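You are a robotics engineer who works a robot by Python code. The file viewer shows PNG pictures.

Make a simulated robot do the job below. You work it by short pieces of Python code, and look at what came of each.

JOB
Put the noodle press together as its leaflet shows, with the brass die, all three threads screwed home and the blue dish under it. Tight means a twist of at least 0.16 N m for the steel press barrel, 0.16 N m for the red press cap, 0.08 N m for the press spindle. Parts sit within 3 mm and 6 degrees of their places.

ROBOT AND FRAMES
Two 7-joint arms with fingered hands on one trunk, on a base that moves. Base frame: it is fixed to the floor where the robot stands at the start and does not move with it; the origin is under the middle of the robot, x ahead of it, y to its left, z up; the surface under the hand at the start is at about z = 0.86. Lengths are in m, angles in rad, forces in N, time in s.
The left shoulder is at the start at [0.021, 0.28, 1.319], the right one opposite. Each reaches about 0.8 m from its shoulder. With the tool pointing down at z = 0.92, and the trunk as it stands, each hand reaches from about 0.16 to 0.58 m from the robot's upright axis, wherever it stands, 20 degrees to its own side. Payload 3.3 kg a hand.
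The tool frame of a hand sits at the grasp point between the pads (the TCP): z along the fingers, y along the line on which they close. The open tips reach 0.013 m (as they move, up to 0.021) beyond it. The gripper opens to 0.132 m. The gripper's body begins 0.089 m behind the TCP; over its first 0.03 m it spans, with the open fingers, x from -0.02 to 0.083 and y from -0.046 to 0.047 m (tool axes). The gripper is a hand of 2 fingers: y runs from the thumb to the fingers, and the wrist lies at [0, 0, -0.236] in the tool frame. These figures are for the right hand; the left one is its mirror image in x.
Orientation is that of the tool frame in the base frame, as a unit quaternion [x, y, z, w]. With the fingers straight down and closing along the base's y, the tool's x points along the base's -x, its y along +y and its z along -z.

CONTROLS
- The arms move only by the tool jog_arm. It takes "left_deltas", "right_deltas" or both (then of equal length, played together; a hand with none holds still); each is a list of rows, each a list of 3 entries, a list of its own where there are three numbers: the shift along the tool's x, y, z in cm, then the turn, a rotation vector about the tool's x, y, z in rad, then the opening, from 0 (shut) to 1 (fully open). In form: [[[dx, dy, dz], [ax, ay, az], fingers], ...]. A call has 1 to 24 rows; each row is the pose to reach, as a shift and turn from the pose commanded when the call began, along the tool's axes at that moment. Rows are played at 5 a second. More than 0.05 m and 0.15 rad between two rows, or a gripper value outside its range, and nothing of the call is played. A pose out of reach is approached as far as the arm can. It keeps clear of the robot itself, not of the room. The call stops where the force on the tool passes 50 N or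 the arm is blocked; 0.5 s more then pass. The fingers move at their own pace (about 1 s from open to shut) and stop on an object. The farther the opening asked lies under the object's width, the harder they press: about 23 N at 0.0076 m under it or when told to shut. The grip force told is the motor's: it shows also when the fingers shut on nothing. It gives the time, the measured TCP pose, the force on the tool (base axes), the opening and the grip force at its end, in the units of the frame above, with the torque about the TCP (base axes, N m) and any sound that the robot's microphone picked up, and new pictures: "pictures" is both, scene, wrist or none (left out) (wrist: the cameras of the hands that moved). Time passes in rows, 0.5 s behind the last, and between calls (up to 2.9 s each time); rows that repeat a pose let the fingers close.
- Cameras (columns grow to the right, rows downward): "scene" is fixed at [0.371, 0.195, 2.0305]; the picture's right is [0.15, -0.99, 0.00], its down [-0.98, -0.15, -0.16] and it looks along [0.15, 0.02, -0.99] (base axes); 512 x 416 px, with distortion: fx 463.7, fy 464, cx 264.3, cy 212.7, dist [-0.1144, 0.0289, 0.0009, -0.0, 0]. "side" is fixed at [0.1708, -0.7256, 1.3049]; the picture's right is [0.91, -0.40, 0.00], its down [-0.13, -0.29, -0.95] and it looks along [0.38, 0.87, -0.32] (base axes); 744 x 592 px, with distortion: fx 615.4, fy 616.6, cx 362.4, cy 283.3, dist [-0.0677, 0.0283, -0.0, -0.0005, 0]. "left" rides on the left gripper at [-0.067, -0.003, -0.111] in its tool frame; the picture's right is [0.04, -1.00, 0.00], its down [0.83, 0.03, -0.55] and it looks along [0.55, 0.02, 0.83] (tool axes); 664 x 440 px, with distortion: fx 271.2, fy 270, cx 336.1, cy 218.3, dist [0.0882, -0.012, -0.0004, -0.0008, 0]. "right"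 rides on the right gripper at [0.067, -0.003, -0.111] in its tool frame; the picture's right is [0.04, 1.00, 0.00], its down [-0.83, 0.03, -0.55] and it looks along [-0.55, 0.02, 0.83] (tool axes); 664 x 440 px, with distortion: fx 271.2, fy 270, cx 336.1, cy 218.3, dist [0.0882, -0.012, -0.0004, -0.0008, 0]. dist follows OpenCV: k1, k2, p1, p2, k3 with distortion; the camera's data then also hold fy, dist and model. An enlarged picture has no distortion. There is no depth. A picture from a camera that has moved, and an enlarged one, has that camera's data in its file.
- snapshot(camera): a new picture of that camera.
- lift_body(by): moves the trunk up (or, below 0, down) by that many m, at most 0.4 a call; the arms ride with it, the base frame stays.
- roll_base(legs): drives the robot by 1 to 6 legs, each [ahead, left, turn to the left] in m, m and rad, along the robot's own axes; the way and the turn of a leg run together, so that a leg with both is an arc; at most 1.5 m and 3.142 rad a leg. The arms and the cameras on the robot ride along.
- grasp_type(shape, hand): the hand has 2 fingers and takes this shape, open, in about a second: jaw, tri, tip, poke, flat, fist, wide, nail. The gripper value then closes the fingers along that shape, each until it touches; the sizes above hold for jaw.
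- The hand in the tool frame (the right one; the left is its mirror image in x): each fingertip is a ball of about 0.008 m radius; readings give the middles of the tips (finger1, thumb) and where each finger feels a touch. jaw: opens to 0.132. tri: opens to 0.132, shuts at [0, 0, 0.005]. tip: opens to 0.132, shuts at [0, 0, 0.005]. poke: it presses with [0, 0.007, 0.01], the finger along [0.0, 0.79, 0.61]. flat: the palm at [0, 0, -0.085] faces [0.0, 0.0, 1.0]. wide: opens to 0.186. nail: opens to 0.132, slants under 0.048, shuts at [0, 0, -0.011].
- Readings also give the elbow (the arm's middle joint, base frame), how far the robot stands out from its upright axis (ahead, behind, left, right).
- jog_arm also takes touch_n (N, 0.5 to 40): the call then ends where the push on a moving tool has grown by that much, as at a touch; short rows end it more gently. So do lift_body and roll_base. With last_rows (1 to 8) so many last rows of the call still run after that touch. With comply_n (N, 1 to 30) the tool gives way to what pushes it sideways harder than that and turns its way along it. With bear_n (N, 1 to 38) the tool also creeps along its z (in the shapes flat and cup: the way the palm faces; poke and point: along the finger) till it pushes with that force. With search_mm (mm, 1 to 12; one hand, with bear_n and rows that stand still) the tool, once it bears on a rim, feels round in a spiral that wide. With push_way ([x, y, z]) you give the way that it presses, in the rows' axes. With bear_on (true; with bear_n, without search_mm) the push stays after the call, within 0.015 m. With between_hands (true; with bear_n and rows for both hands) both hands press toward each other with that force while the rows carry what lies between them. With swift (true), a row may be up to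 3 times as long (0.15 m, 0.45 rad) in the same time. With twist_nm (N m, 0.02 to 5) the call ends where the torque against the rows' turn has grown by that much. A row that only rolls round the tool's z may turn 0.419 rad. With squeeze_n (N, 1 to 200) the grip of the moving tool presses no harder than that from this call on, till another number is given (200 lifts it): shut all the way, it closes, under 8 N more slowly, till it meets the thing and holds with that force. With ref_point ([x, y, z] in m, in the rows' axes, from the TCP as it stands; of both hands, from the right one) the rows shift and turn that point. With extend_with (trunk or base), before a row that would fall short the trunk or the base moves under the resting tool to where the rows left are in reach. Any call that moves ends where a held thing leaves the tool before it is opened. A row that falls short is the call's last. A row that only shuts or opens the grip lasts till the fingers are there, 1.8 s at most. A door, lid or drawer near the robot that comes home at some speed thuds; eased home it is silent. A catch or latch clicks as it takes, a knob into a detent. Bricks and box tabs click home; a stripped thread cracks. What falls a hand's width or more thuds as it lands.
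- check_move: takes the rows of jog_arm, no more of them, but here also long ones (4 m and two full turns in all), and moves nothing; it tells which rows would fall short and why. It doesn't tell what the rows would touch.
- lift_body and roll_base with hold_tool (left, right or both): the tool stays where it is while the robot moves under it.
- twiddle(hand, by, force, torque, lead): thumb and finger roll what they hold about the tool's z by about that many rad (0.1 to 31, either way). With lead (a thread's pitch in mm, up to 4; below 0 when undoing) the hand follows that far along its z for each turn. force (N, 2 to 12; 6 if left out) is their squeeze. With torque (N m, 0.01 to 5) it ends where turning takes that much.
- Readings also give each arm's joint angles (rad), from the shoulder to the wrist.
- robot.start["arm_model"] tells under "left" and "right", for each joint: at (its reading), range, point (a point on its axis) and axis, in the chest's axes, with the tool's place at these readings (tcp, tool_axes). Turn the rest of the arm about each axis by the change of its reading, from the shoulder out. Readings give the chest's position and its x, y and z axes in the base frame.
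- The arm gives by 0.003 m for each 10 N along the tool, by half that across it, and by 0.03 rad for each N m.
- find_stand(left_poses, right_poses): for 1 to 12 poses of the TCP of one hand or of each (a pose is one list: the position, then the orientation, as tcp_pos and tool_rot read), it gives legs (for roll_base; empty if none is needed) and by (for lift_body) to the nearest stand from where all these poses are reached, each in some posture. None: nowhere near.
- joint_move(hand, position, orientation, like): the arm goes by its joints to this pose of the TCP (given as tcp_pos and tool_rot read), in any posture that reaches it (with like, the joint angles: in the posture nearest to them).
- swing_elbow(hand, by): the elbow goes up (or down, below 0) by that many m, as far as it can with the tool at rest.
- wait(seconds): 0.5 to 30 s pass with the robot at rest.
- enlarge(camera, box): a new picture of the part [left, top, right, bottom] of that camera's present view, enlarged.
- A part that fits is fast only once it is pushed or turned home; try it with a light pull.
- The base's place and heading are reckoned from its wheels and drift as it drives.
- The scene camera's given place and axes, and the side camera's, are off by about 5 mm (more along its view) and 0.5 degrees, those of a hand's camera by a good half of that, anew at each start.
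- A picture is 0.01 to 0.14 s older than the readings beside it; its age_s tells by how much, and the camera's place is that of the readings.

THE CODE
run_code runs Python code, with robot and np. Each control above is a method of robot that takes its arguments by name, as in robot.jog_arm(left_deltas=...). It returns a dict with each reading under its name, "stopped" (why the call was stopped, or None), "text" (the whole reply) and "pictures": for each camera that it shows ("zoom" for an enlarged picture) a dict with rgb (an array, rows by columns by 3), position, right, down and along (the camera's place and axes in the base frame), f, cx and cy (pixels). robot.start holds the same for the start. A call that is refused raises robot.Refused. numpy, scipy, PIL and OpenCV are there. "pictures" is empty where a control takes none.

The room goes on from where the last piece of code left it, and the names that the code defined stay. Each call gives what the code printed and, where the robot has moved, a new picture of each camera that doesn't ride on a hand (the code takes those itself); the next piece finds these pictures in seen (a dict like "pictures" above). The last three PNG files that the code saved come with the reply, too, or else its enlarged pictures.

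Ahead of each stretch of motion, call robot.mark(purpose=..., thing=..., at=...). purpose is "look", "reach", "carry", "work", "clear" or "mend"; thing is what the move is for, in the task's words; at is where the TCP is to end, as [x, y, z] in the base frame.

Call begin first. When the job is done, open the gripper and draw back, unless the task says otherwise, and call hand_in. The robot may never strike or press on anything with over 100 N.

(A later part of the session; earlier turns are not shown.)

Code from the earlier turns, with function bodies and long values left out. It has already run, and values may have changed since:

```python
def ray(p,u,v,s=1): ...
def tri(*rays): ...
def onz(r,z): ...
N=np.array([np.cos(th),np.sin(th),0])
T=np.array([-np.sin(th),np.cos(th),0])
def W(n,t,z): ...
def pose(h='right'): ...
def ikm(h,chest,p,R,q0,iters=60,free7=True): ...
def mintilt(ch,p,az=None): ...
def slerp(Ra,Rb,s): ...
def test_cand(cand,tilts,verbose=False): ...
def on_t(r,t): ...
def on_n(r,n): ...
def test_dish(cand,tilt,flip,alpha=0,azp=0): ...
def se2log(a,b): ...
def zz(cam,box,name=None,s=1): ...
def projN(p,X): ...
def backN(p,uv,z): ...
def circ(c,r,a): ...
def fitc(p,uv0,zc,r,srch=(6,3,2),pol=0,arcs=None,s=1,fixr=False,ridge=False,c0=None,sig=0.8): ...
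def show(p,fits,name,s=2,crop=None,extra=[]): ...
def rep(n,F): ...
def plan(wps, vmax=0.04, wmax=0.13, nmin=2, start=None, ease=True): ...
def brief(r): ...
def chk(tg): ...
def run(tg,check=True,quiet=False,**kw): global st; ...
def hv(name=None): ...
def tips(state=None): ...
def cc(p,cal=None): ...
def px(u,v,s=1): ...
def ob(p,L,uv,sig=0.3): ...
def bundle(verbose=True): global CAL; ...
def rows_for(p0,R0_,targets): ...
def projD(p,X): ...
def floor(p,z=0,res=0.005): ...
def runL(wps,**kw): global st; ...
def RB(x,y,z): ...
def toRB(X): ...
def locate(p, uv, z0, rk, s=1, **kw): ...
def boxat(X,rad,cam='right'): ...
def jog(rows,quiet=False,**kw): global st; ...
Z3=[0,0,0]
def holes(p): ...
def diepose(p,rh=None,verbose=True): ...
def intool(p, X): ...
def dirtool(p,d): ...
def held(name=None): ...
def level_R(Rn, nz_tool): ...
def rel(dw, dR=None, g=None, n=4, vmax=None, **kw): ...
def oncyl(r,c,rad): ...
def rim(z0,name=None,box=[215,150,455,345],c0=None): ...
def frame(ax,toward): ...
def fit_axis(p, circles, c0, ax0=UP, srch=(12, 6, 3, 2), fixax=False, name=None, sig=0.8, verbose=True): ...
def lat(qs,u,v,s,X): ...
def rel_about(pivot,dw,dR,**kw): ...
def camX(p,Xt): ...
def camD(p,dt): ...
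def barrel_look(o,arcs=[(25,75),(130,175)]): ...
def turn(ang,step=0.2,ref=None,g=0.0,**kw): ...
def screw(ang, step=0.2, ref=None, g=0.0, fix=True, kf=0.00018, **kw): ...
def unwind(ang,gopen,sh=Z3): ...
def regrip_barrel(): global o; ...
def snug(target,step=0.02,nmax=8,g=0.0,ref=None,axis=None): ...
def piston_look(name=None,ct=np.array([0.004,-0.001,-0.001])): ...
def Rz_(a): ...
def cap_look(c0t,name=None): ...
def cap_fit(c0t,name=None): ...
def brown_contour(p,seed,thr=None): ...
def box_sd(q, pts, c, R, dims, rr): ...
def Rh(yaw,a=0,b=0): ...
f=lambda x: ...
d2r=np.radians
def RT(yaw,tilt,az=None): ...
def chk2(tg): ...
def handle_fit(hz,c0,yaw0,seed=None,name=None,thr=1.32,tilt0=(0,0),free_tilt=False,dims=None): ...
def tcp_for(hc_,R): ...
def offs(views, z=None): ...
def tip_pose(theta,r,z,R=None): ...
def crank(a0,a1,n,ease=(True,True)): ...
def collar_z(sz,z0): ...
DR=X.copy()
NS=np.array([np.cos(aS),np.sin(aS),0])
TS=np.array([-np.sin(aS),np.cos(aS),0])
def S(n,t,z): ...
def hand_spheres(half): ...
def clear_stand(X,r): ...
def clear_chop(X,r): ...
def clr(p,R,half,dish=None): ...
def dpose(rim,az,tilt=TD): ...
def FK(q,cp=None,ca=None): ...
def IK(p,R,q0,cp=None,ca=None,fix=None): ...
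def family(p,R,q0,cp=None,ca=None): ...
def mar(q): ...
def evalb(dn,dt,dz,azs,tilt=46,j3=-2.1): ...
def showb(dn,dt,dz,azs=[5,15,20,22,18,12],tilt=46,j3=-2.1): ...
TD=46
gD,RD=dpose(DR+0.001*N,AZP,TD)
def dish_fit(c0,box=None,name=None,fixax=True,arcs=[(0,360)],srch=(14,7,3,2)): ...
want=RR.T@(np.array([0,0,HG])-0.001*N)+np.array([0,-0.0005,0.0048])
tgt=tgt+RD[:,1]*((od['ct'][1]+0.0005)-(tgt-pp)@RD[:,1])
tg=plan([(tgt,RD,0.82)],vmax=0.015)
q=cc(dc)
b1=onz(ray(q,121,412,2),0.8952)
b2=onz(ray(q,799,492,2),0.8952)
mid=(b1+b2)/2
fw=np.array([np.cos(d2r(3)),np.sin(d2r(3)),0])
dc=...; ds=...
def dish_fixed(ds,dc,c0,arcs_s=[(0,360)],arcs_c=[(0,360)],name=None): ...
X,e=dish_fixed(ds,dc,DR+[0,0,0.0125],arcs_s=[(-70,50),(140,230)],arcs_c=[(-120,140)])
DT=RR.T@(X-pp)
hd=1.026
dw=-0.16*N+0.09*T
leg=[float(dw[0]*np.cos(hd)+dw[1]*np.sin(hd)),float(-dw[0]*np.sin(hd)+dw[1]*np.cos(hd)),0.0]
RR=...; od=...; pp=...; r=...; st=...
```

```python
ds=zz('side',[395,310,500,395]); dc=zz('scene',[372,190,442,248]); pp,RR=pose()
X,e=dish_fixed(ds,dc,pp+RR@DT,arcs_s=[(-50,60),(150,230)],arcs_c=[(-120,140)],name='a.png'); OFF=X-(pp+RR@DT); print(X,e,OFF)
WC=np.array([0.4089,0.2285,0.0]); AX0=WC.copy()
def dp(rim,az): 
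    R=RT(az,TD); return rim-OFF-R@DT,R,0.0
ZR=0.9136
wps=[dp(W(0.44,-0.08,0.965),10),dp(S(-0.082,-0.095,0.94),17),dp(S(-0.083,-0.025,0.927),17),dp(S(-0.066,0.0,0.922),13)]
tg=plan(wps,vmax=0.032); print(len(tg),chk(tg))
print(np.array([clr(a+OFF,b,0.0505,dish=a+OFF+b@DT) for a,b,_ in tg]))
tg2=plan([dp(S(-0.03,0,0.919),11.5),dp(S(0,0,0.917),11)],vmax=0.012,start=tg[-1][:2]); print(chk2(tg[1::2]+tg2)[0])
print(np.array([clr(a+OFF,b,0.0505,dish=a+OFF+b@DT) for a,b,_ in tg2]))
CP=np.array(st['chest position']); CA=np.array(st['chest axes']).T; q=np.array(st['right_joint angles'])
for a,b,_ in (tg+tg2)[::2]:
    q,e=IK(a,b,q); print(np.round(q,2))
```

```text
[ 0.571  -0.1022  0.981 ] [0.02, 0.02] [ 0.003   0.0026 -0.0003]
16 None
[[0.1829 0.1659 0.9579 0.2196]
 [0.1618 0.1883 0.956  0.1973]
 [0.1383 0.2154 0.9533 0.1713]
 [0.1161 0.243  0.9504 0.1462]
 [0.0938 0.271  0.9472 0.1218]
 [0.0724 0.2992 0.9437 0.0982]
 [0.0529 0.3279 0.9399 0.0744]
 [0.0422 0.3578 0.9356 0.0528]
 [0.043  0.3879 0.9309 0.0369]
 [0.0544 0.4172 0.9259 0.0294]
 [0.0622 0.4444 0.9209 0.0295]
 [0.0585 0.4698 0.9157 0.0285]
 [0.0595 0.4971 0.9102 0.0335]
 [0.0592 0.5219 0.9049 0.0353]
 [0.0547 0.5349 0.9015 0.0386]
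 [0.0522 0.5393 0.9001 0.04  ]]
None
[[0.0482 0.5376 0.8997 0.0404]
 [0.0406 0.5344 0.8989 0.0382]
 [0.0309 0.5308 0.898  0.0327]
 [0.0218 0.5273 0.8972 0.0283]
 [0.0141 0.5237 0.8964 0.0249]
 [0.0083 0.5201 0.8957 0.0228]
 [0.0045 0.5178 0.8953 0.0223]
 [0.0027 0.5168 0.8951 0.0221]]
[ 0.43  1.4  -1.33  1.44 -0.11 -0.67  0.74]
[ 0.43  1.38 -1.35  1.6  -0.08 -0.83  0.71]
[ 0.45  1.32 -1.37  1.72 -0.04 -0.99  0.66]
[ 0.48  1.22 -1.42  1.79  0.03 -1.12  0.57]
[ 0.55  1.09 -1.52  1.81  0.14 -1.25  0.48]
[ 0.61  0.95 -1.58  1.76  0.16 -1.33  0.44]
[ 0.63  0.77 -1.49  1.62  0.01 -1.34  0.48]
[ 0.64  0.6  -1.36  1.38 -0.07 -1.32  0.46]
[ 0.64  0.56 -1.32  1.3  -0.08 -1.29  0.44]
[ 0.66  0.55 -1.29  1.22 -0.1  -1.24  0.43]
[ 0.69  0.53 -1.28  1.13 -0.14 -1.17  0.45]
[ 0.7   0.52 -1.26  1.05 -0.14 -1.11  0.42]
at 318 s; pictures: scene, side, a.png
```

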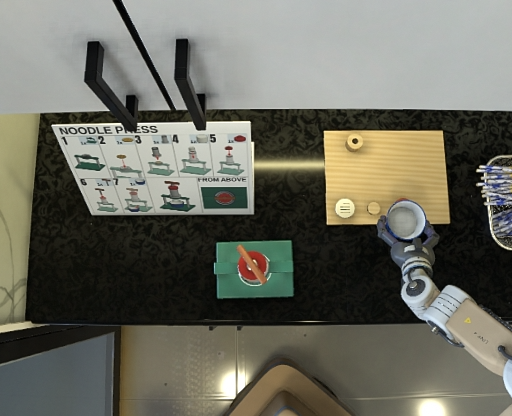

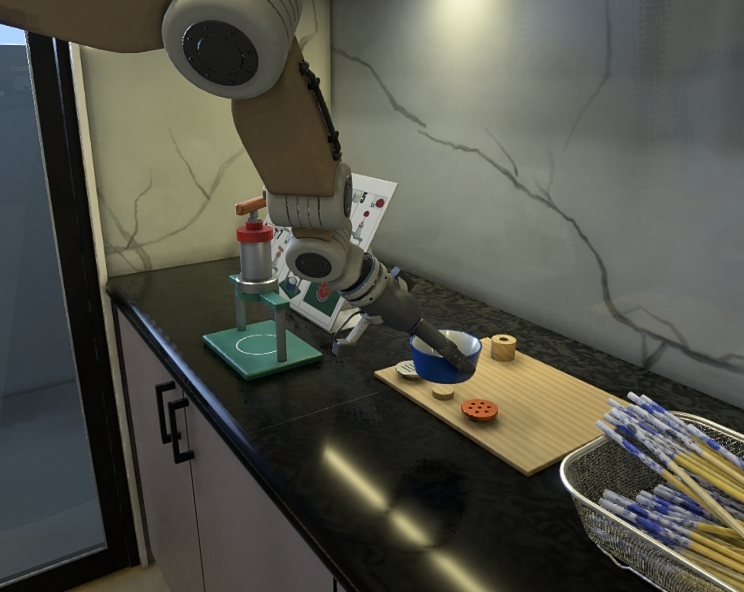

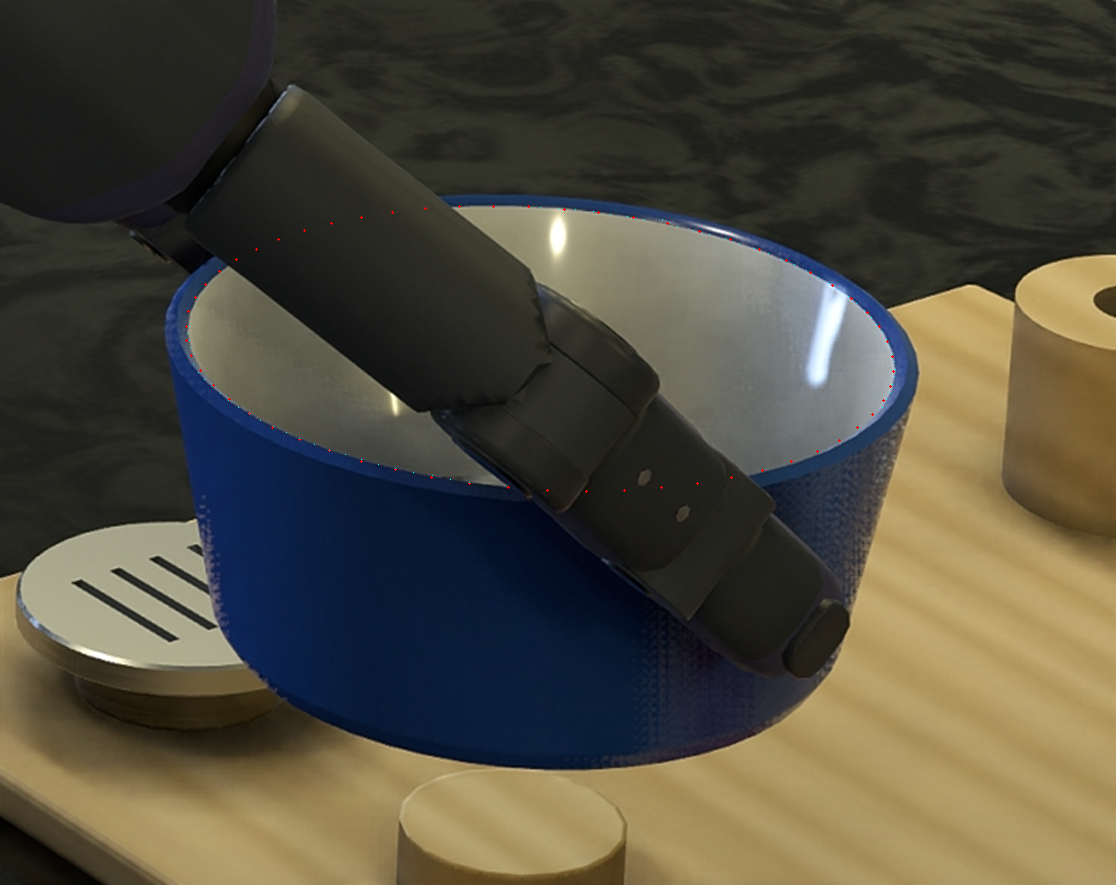

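```python
r=run(tg)
h=hv('a.png'); ds=zz('side',[175,270,325,385],'b.png',1.5); dc=zz('scene',[205,232,305,335],'c.png',2)
a,b,_=tg2[-1]; Hs=hand_spheres(0.0500); Hs[:30,1]-=0.0018; Xs=Hs[:,:3]@b.T+a+OFF; c_=clear_stand(Xs,Hs[:,3])
for i in np.argsort(c_)[:6]: print(Hs[i],round(c_[i],4))
```

```text
t 322.2 stopped: None | tcp [0.3368 0.2169 0.9097] nt [0.3704 0.1525] z-axis [ 0.7021  0.1622 -0.6934] yaw 13.2
   F [-0.7, 0.7, -2.0] M [-0.03, 0.01, 0.02] w 0.0822 grip 9.5 q [0.595, 0.562, -1.307, 1.342, 0.087, -1.314, 0.288] elbow [ 0.2044 -0.0932  1.2051]
    right_fingertips: [[0.0001, 0.0482, 0.0049], [0.0005, -0.0518, 0.005]]
    right_touch: [[0.0009, 0.0421, 0.0046], [-0.0018, -0.0465, 0.0054]]
    right joints allow a turn about the tool's z of: [4.363, -5.061]
[ 0.      0.0527 -0.013   0.0115] 0.0047
[ 0.      0.0542 -0.019   0.0125] 0.0048
[ 0.      0.0542 -0.019   0.0125] 0.0048
[ 0.      0.0512 -0.007   0.0105] 0.0054
[ 0.      0.0497 -0.001   0.0095] 0.007
[ 0.      0.0544 -0.0275  0.0131] 0.0082
at 322 s; pictures: scene, side, a.png, b.png, c.png
```

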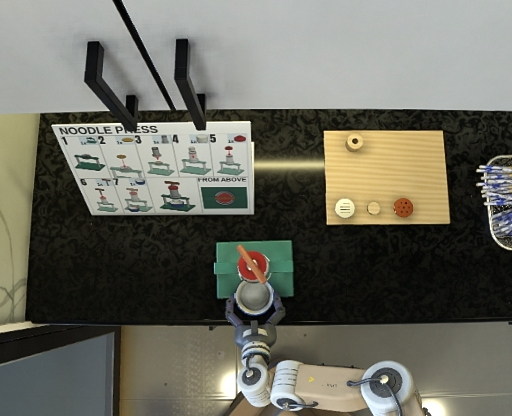

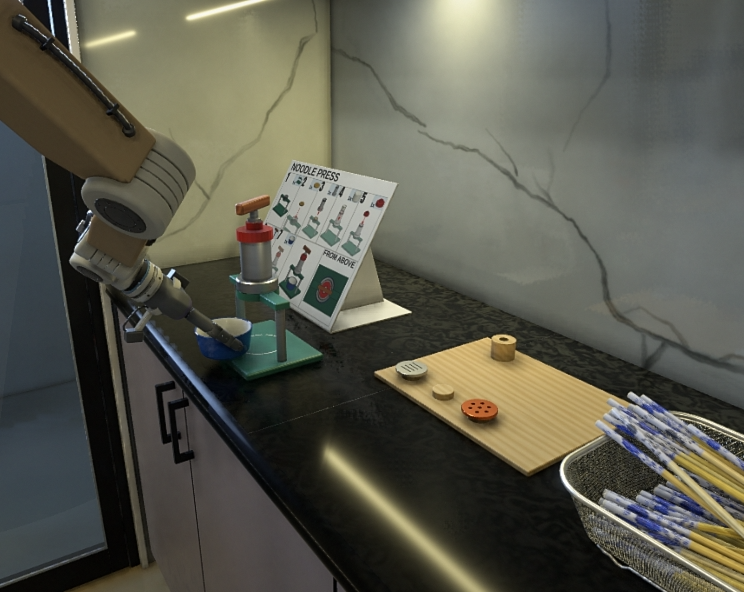

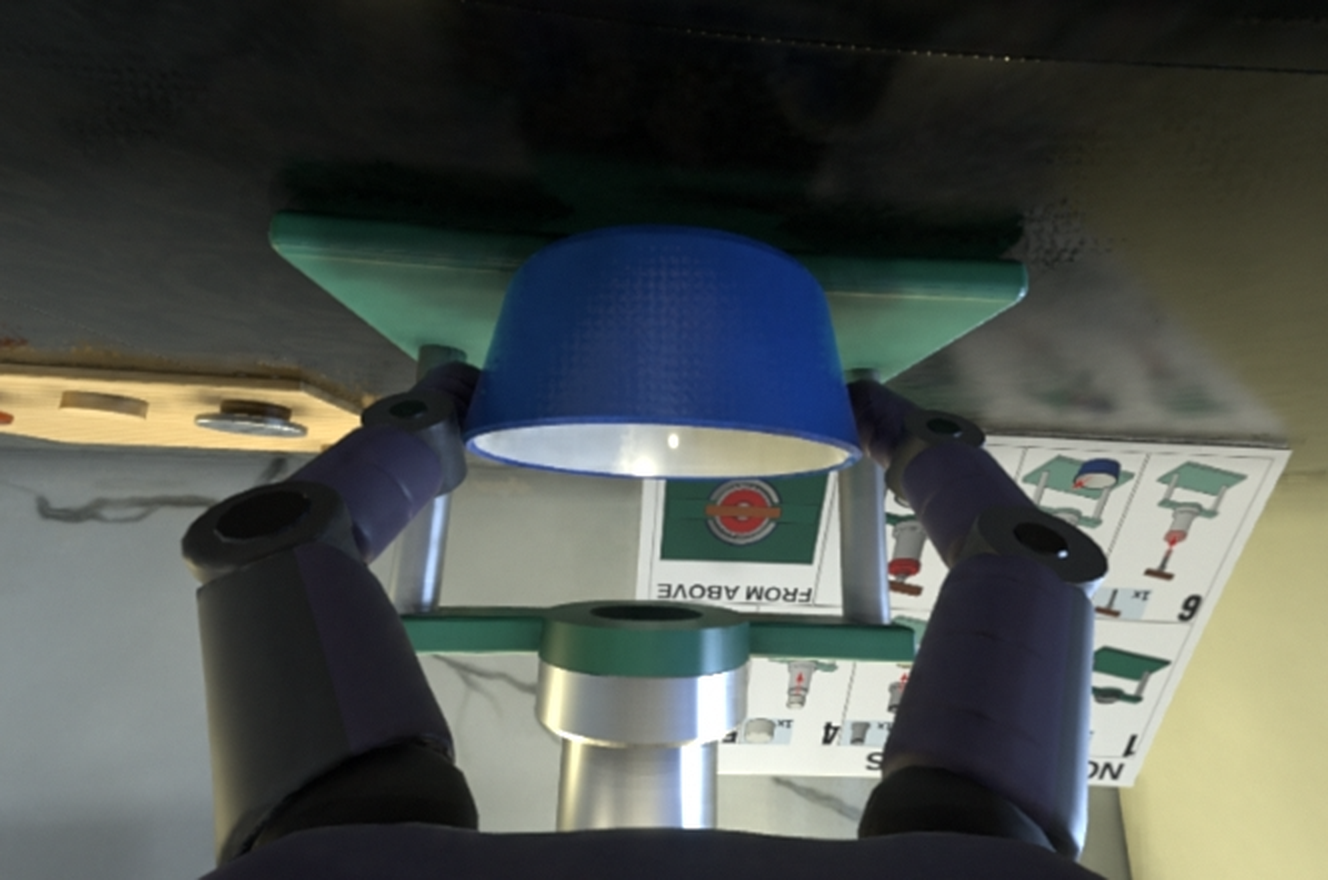

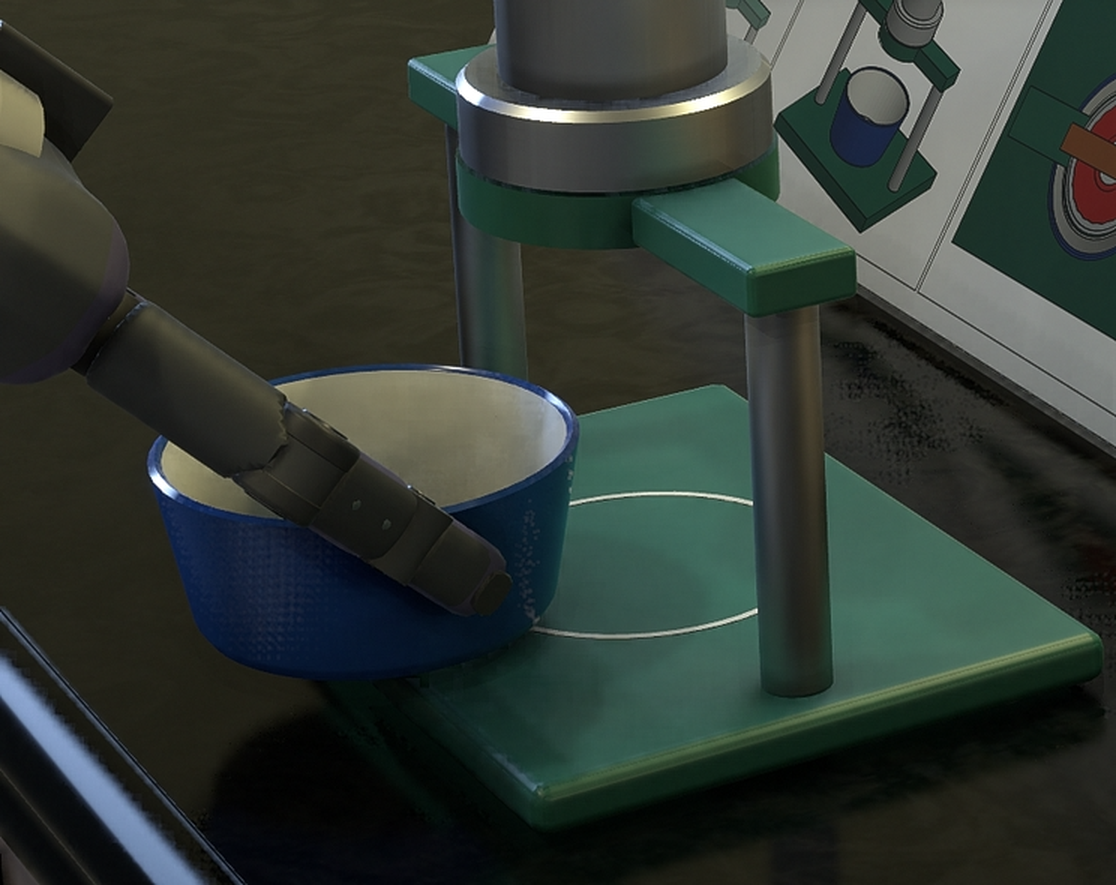

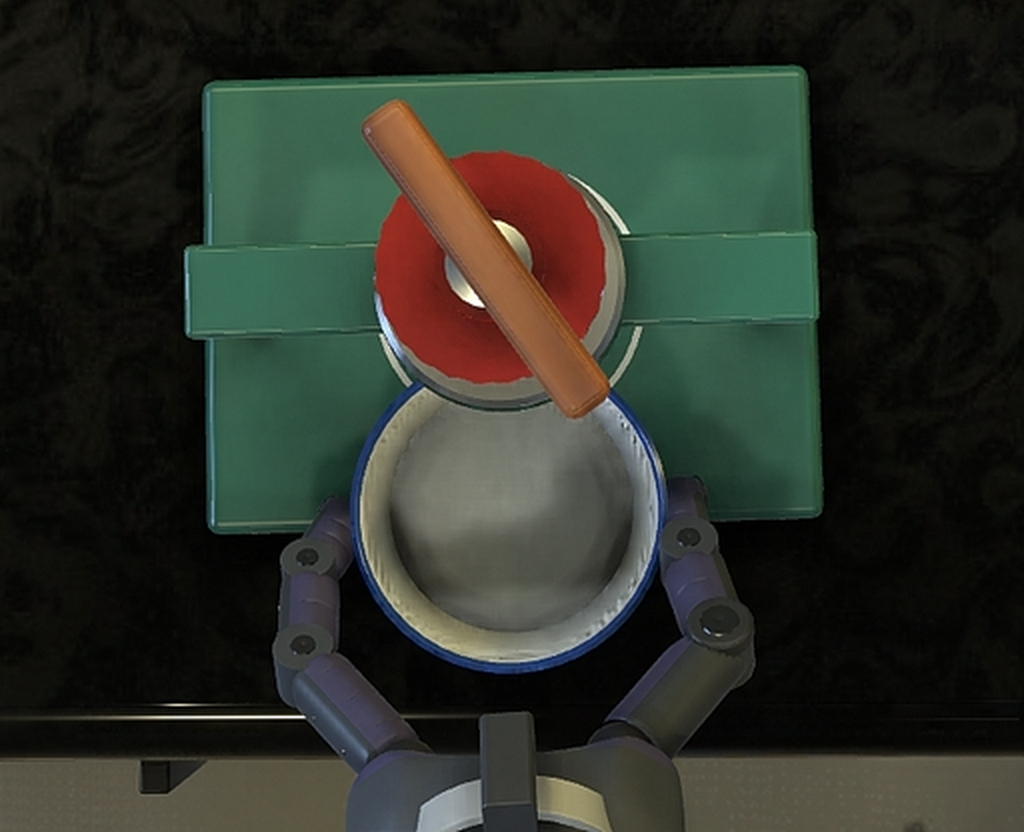

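```python
pp,RR=pose()
X,e=dish_fixed(ds,dc,pp+RR@DT+OFF,arcs_s=[(-50,120),(170,220)],arcs_c=[(55,310)]); OFF=X-(pp+RR@DT); print(X,e,OFF,(X-WC)@NS,(X-WC)@TS)
goal=S(0,0,0.9175); dlt=goal-X
Hs=hand_spheres(0.0500); Hs[:30,1]-=0.0018; print('clear',clear_stand(Hs[:,:3]@RR.T+pp+dlt+OFF,Hs[:,3]).min())
tg=plan([(pp+dlt,RR,0.0)],vmax=0.008); print(len(tg))
r=run(tg,touch_n=4)
ds=zz('side',[200,270,320,375],'b.png',1.5); dc=zz('scene',[215,232,295,305],'c.png',2); h=hv('a.png')
```

```text
[0.3454 0.2172 0.9193] [0.05, 0.05] [ 0.0062  0.003  -0.0003] -0.0644578246752417 0.0005883026902382237
clear 0.006104334535269108
11
t 326.1 stopped: None | tcp [0.4027 0.2284 0.9084] nt [0.4373 0.152 ] z-axis [ 0.7021  0.1622 -0.6934] yaw 13.2
   F [0.7, -0.7, -0.9] M [0.03, 0.04, 0.01] w 0.0822 grip 9.9 q [0.634, 0.545, -1.182, 1.115, -0.009, -1.115, 0.234] elbow [ 0.21   -0.0867  1.2115]
    right_fingertips: [[0.0001, 0.0482, 0.0049], [0.0005, -0.0518, 0.005]]
    right_touch: [[0.0003, 0.0431, 0.004], [-0.0021, -0.0457, 0.0043]]
    right joints allow a turn about the tool's z of: [4.189, -4.887]
at 326 s; pictures: scene, side, b.png, c.png, a.png
```

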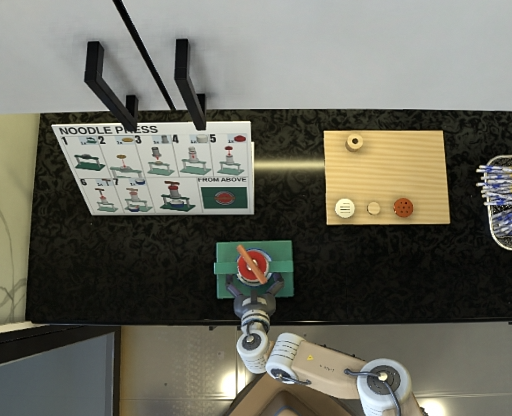

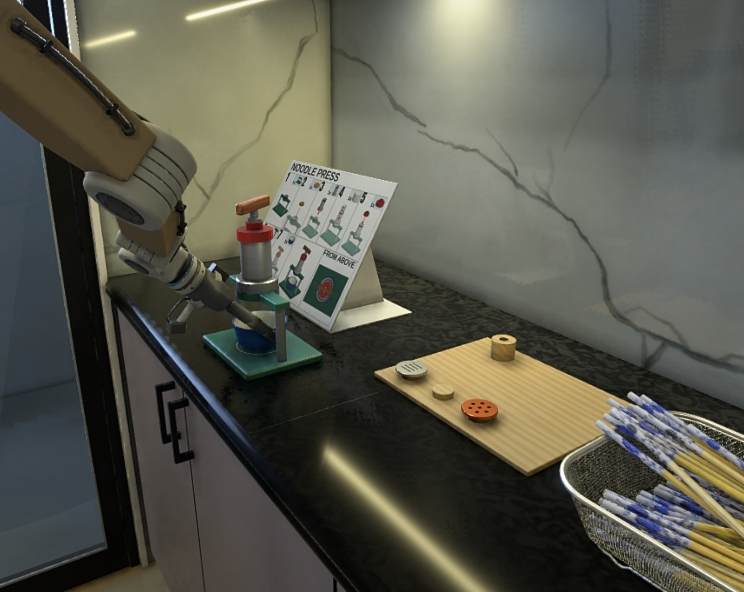

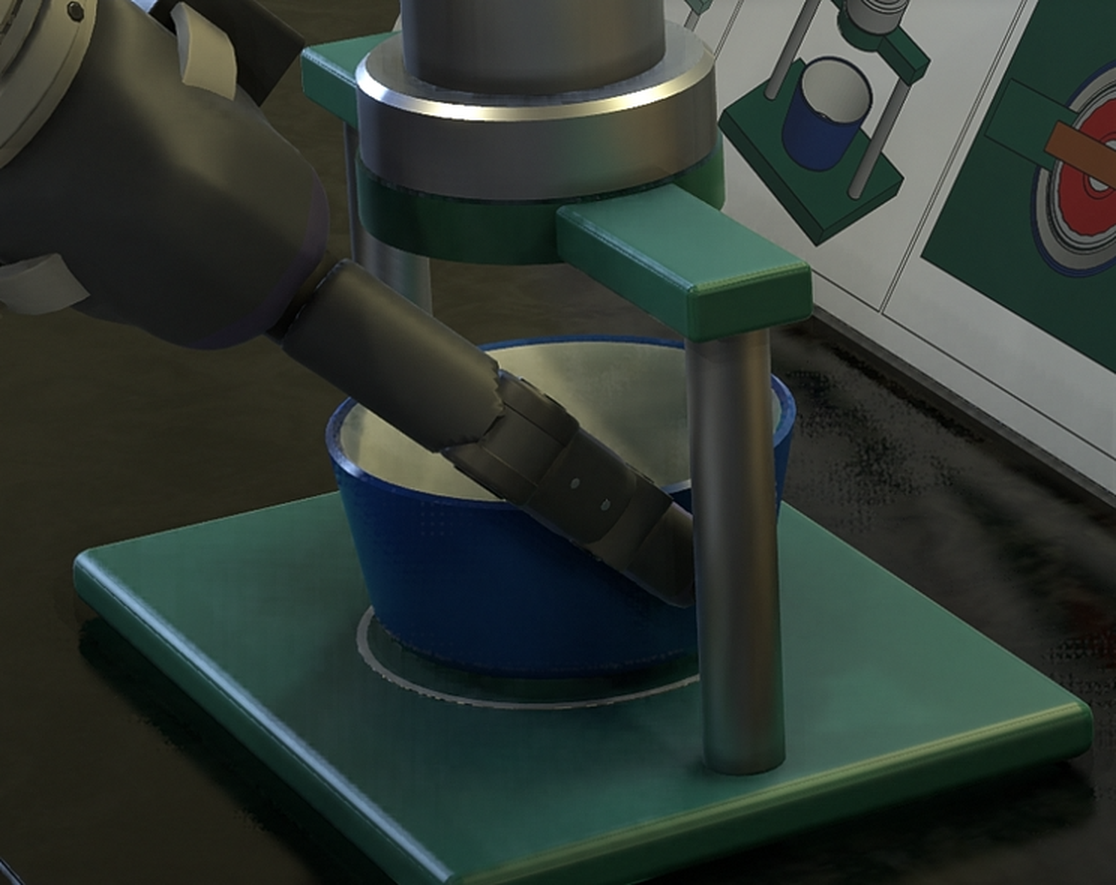

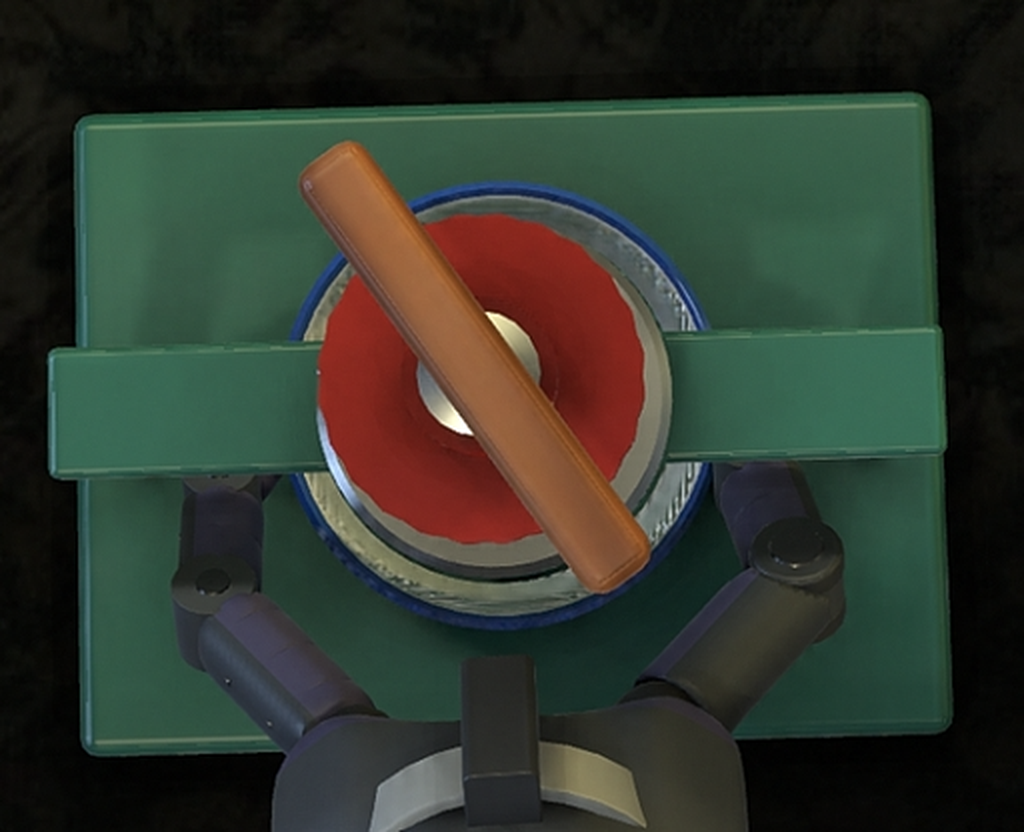

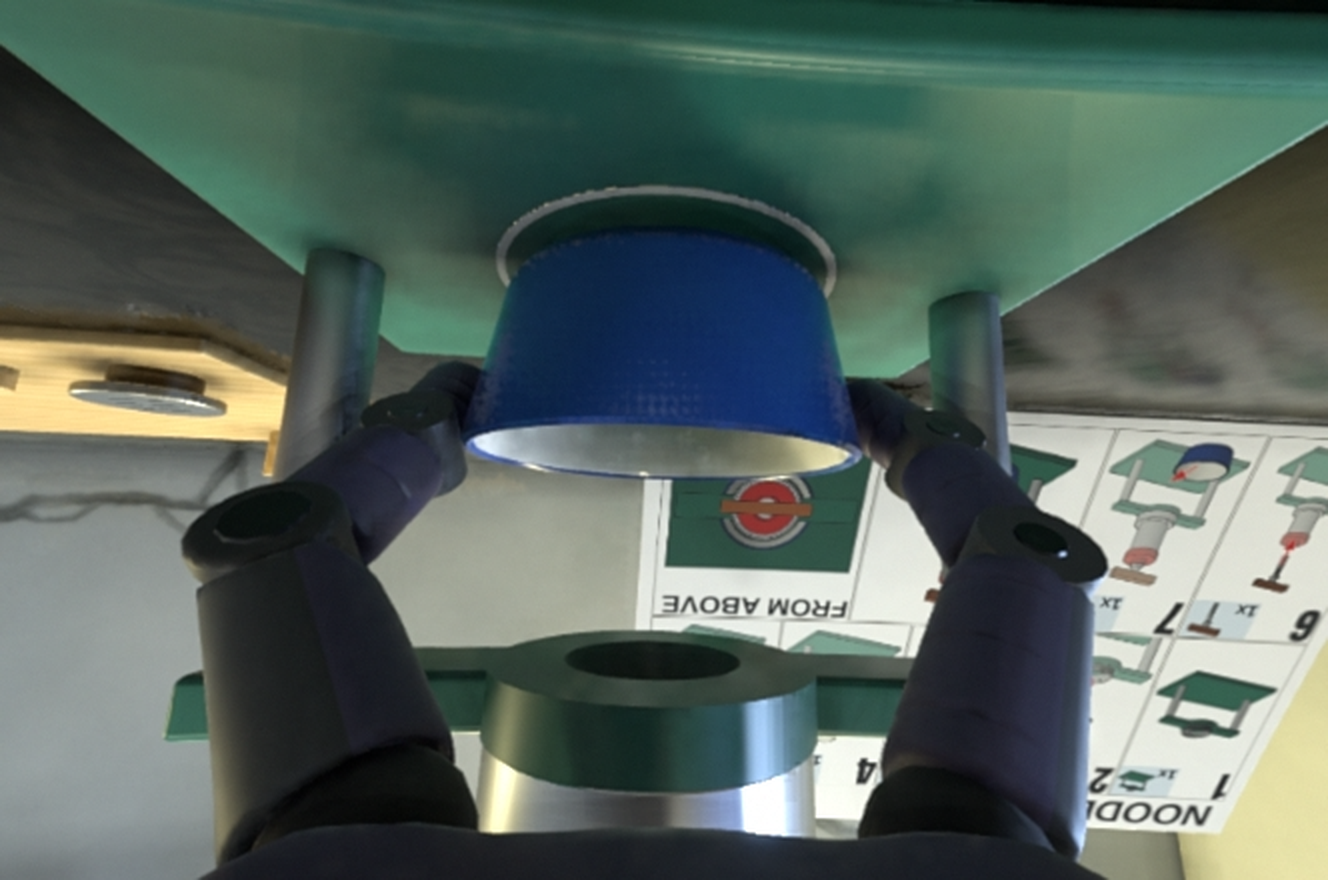

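```python
def dish_under(z0,name=None):
    ds=zz('side',[215,295,300,365]); dc=zz('scene',[228,243,282,292]); qd,qc2=cc(ds),cc(dc); X=np.r_[WC[:2],z0]
    for srch in ((14,7,3,2),(3,2)):
        Fb=fitc(qc2,None,X[2],0.044,c0=X,srch=srch,pol=-1,arcs=[(-55,25),(60,78),(130,205),(240,260)],fixr=True)
        Fa=fitc(qd,None,X[2],0.044,c0=X,srch=srch,pol=-1,arcs=[(15,85),(160,215)],fixr=True)
        X,e=tri(ray(qd,*Fa['uv'],1),ray(qc2,*Fb['uv'],1))
    show(qd,[Fa],'b.png',s=1.5); show(qc2,[Fb],'c.png',s=2)
    print('rim',X,e,'offset n,t mm',round((X-WC)@NS*1000,2),round((X-WC)@TS*1000,2)); return X
X=dish_under(0.918)
```

```text
rim [0.4103 0.229  0.9185] [0.03, 0.03] offset n,t mm 1.47 0.27
at 326 s; pictures: b.png, c.png
```

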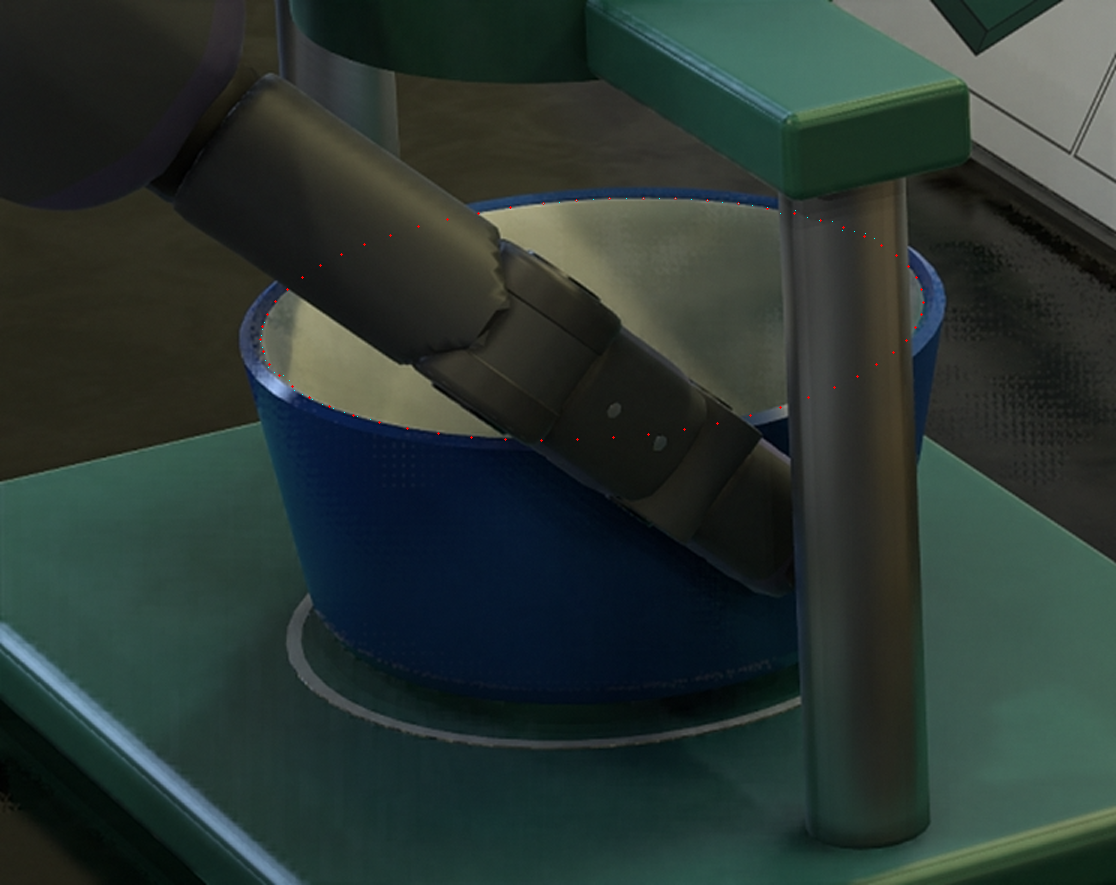

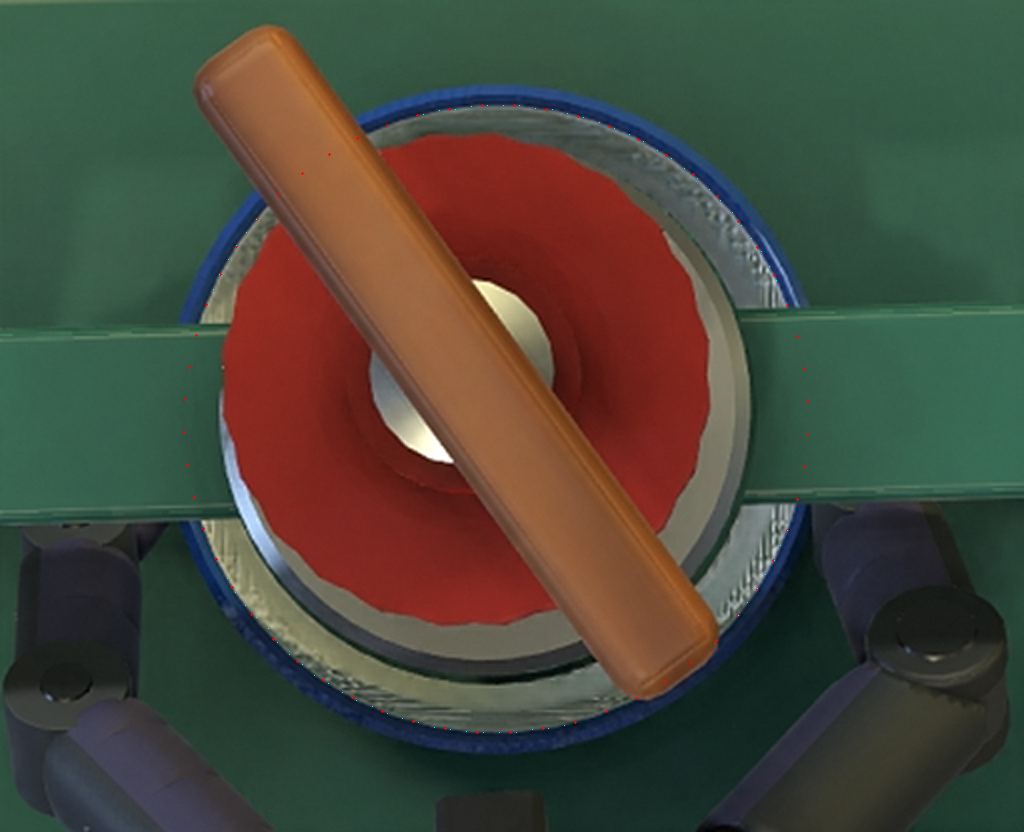

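```python
pp,RR=pose(); c_=-0.0012*NS-0.0002*TS
tg=plan([(pp+c_+[0,0,-0.0025],RR,0.0),(pp+c_+[0,0,-0.009],RR,0.0)],vmax=0.0015); print(len(tg))
r=run(tg,check=False,touch_n=2.5)
X=dish_under(0.9135); h=hv('a.png')
```

```text
9
t 328.2 stopped: stopped in row 8 (right hand): the force on the tool changed by as much as was asked; the commanded pose now lies on the row's line, as far along as the tool got | tcp [0.3995 0.2288 0.9031] nt [0.4342 0.1529] z-axis [ 0.7021  0.1622 -0.6934] yaw 13.2
   F [0.1, 0.3, -1.3] M [-0.04, -0.01, -0.03] w 0.0821 grip 9.7 q [0.63, 0.538, -1.192, 1.105, 0.003, -1.11, 0.236] elbow [ 0.2076 -0.0826  1.2103]
    right_fingertips: [[0.0001, 0.0482, 0.0049], [0.0005, -0.0518, 0.005]]
    right_touch: [[0.0002, 0.0429, 0.0045], [-0.0017, -0.0456, 0.005]]
    right joints allow a turn about the tool's z of: [4.189, -4.887]
    stopped in row 8 (right hand): the force on the tool changed by as much as was asked; the commanded pose now lies on the row's line, as far along as the tool got
rim [0.4081 0.2284 0.9143] [0.05, 0.05] offset n,t mm -0.8 0.08
at 328 s; pictures: scene, side, b.png, c.png, a.png
```

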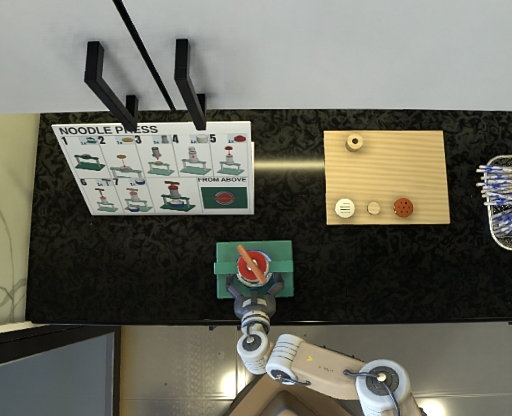

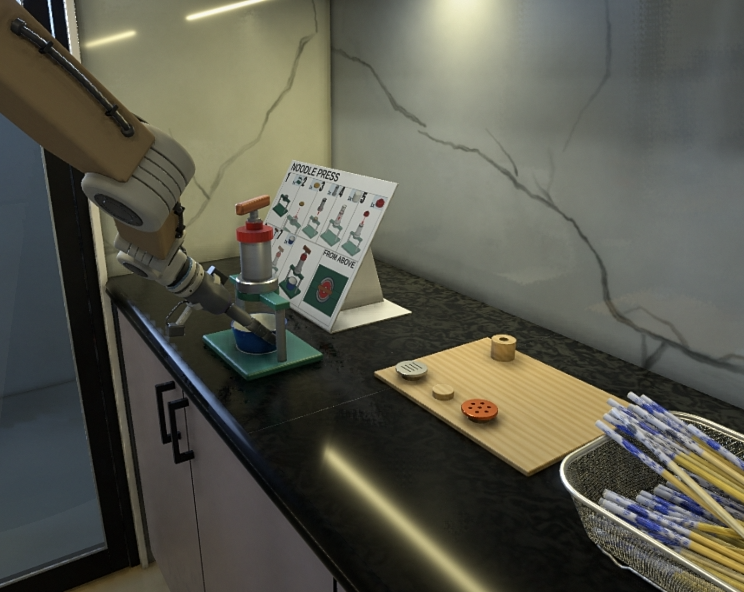

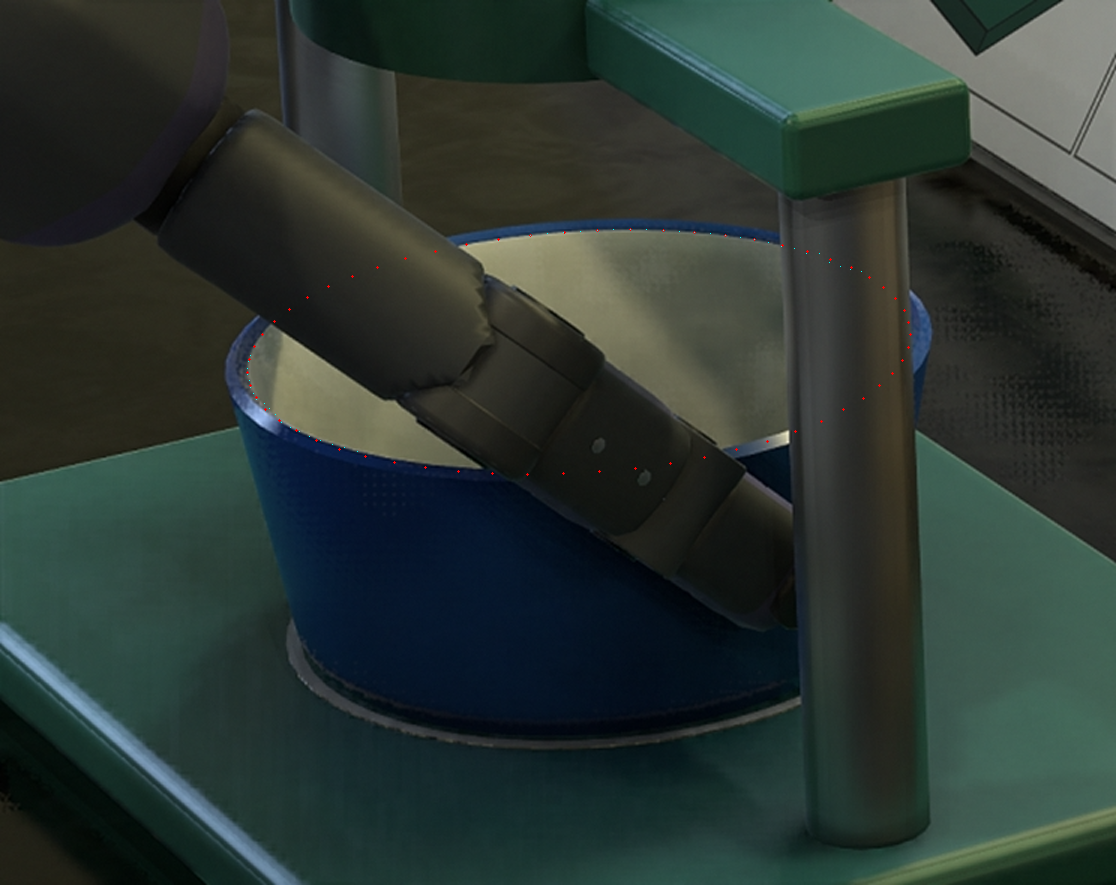

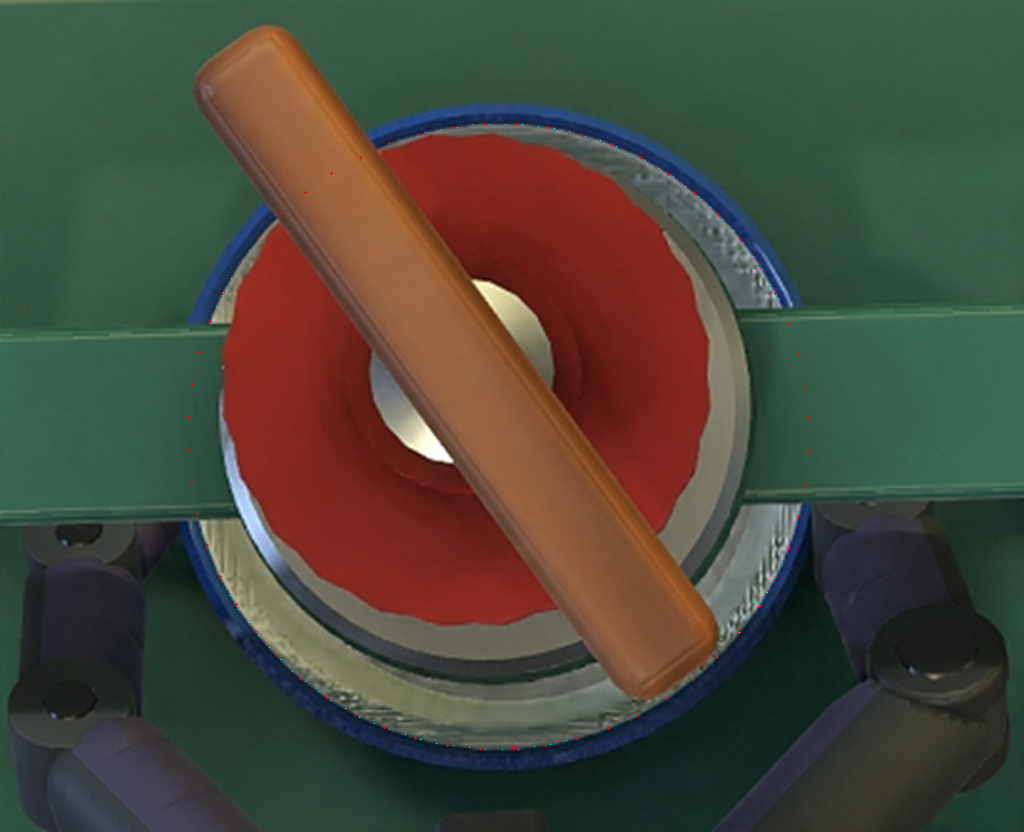

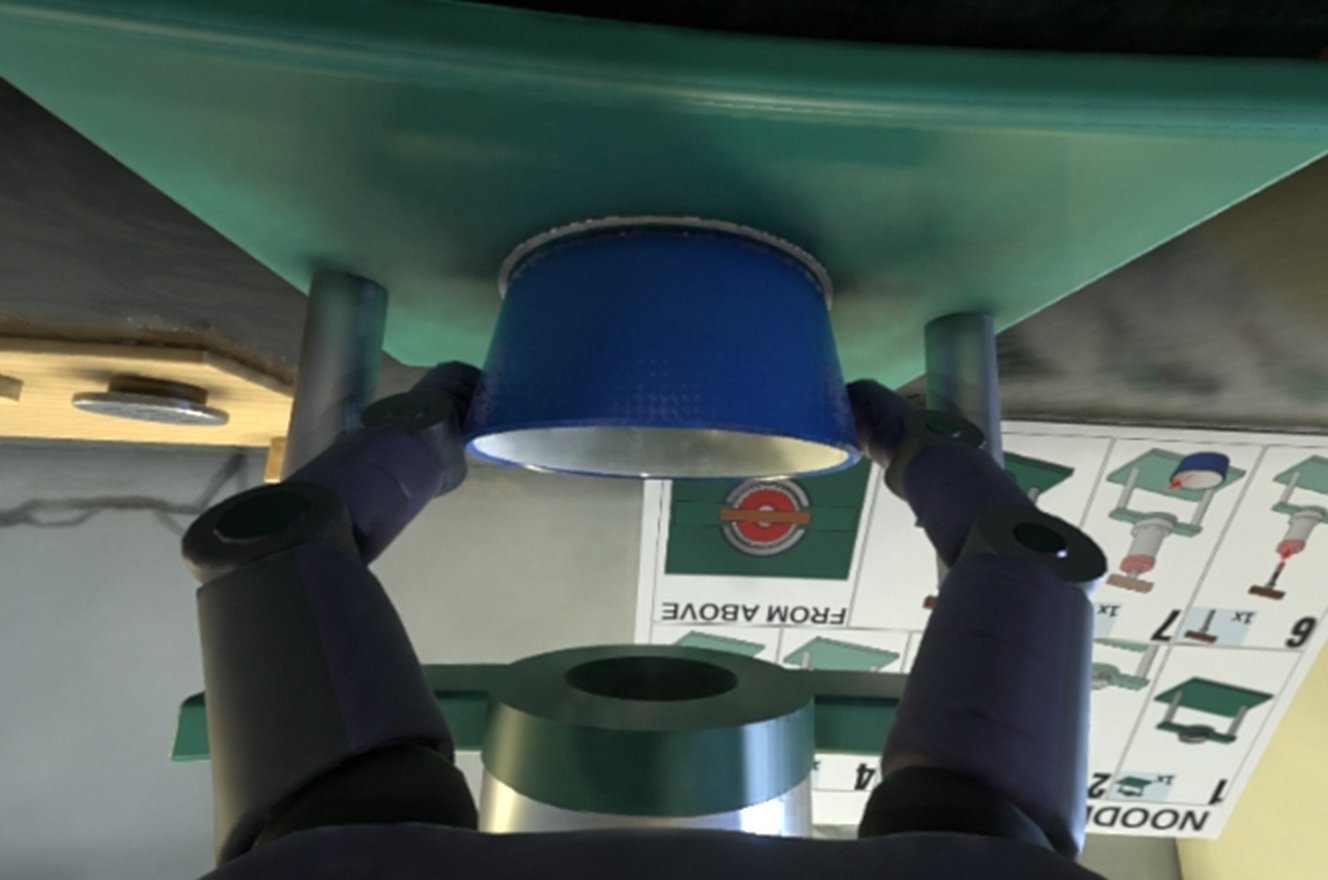

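```python
pp,RR=pose(); endp=pp-0.10*RR[:,2]-0.03*NS
robot.mark(purpose='clear',thing='blue dish',at=list(map(float,endp)))
r=jog([(Z3,Z3,0.66),(np.array([0,-0.05,0]),Z3,0.70),(np.array([0,-0.1,0]),Z3,0.735)])
X=dish_under(0.9135); h=hv('a.png')
```

```text
t 329.9 stopped: None | tcp [0.4009 0.2274 0.9028] nt [0.4354 0.1513] z-axis [ 0.7021  0.1622 -0.6934] yaw 13.2
   F [-0.1, 0.4, 0.2] M [-0.03, 0.0, -0.02] w 0.0958 grip 0.0 q [0.628, 0.539, -1.192, 1.108, 0.005, -1.11, 0.237] elbow [ 0.2076 -0.0845  1.2091]
    right_fingertips: [[-0.0005, 0.0563, 0.0057], [-0.0006, -0.0574, 0.0049]]
    right joints allow a turn about the tool's z of: [4.189, -4.887]
rim [0.4078 0.2282 0.9143] [0.06, 0.06] offset n,t mm -1.17 -0.14
at 330 s; pictures: scene, side, b.png, c.png, a.png
```

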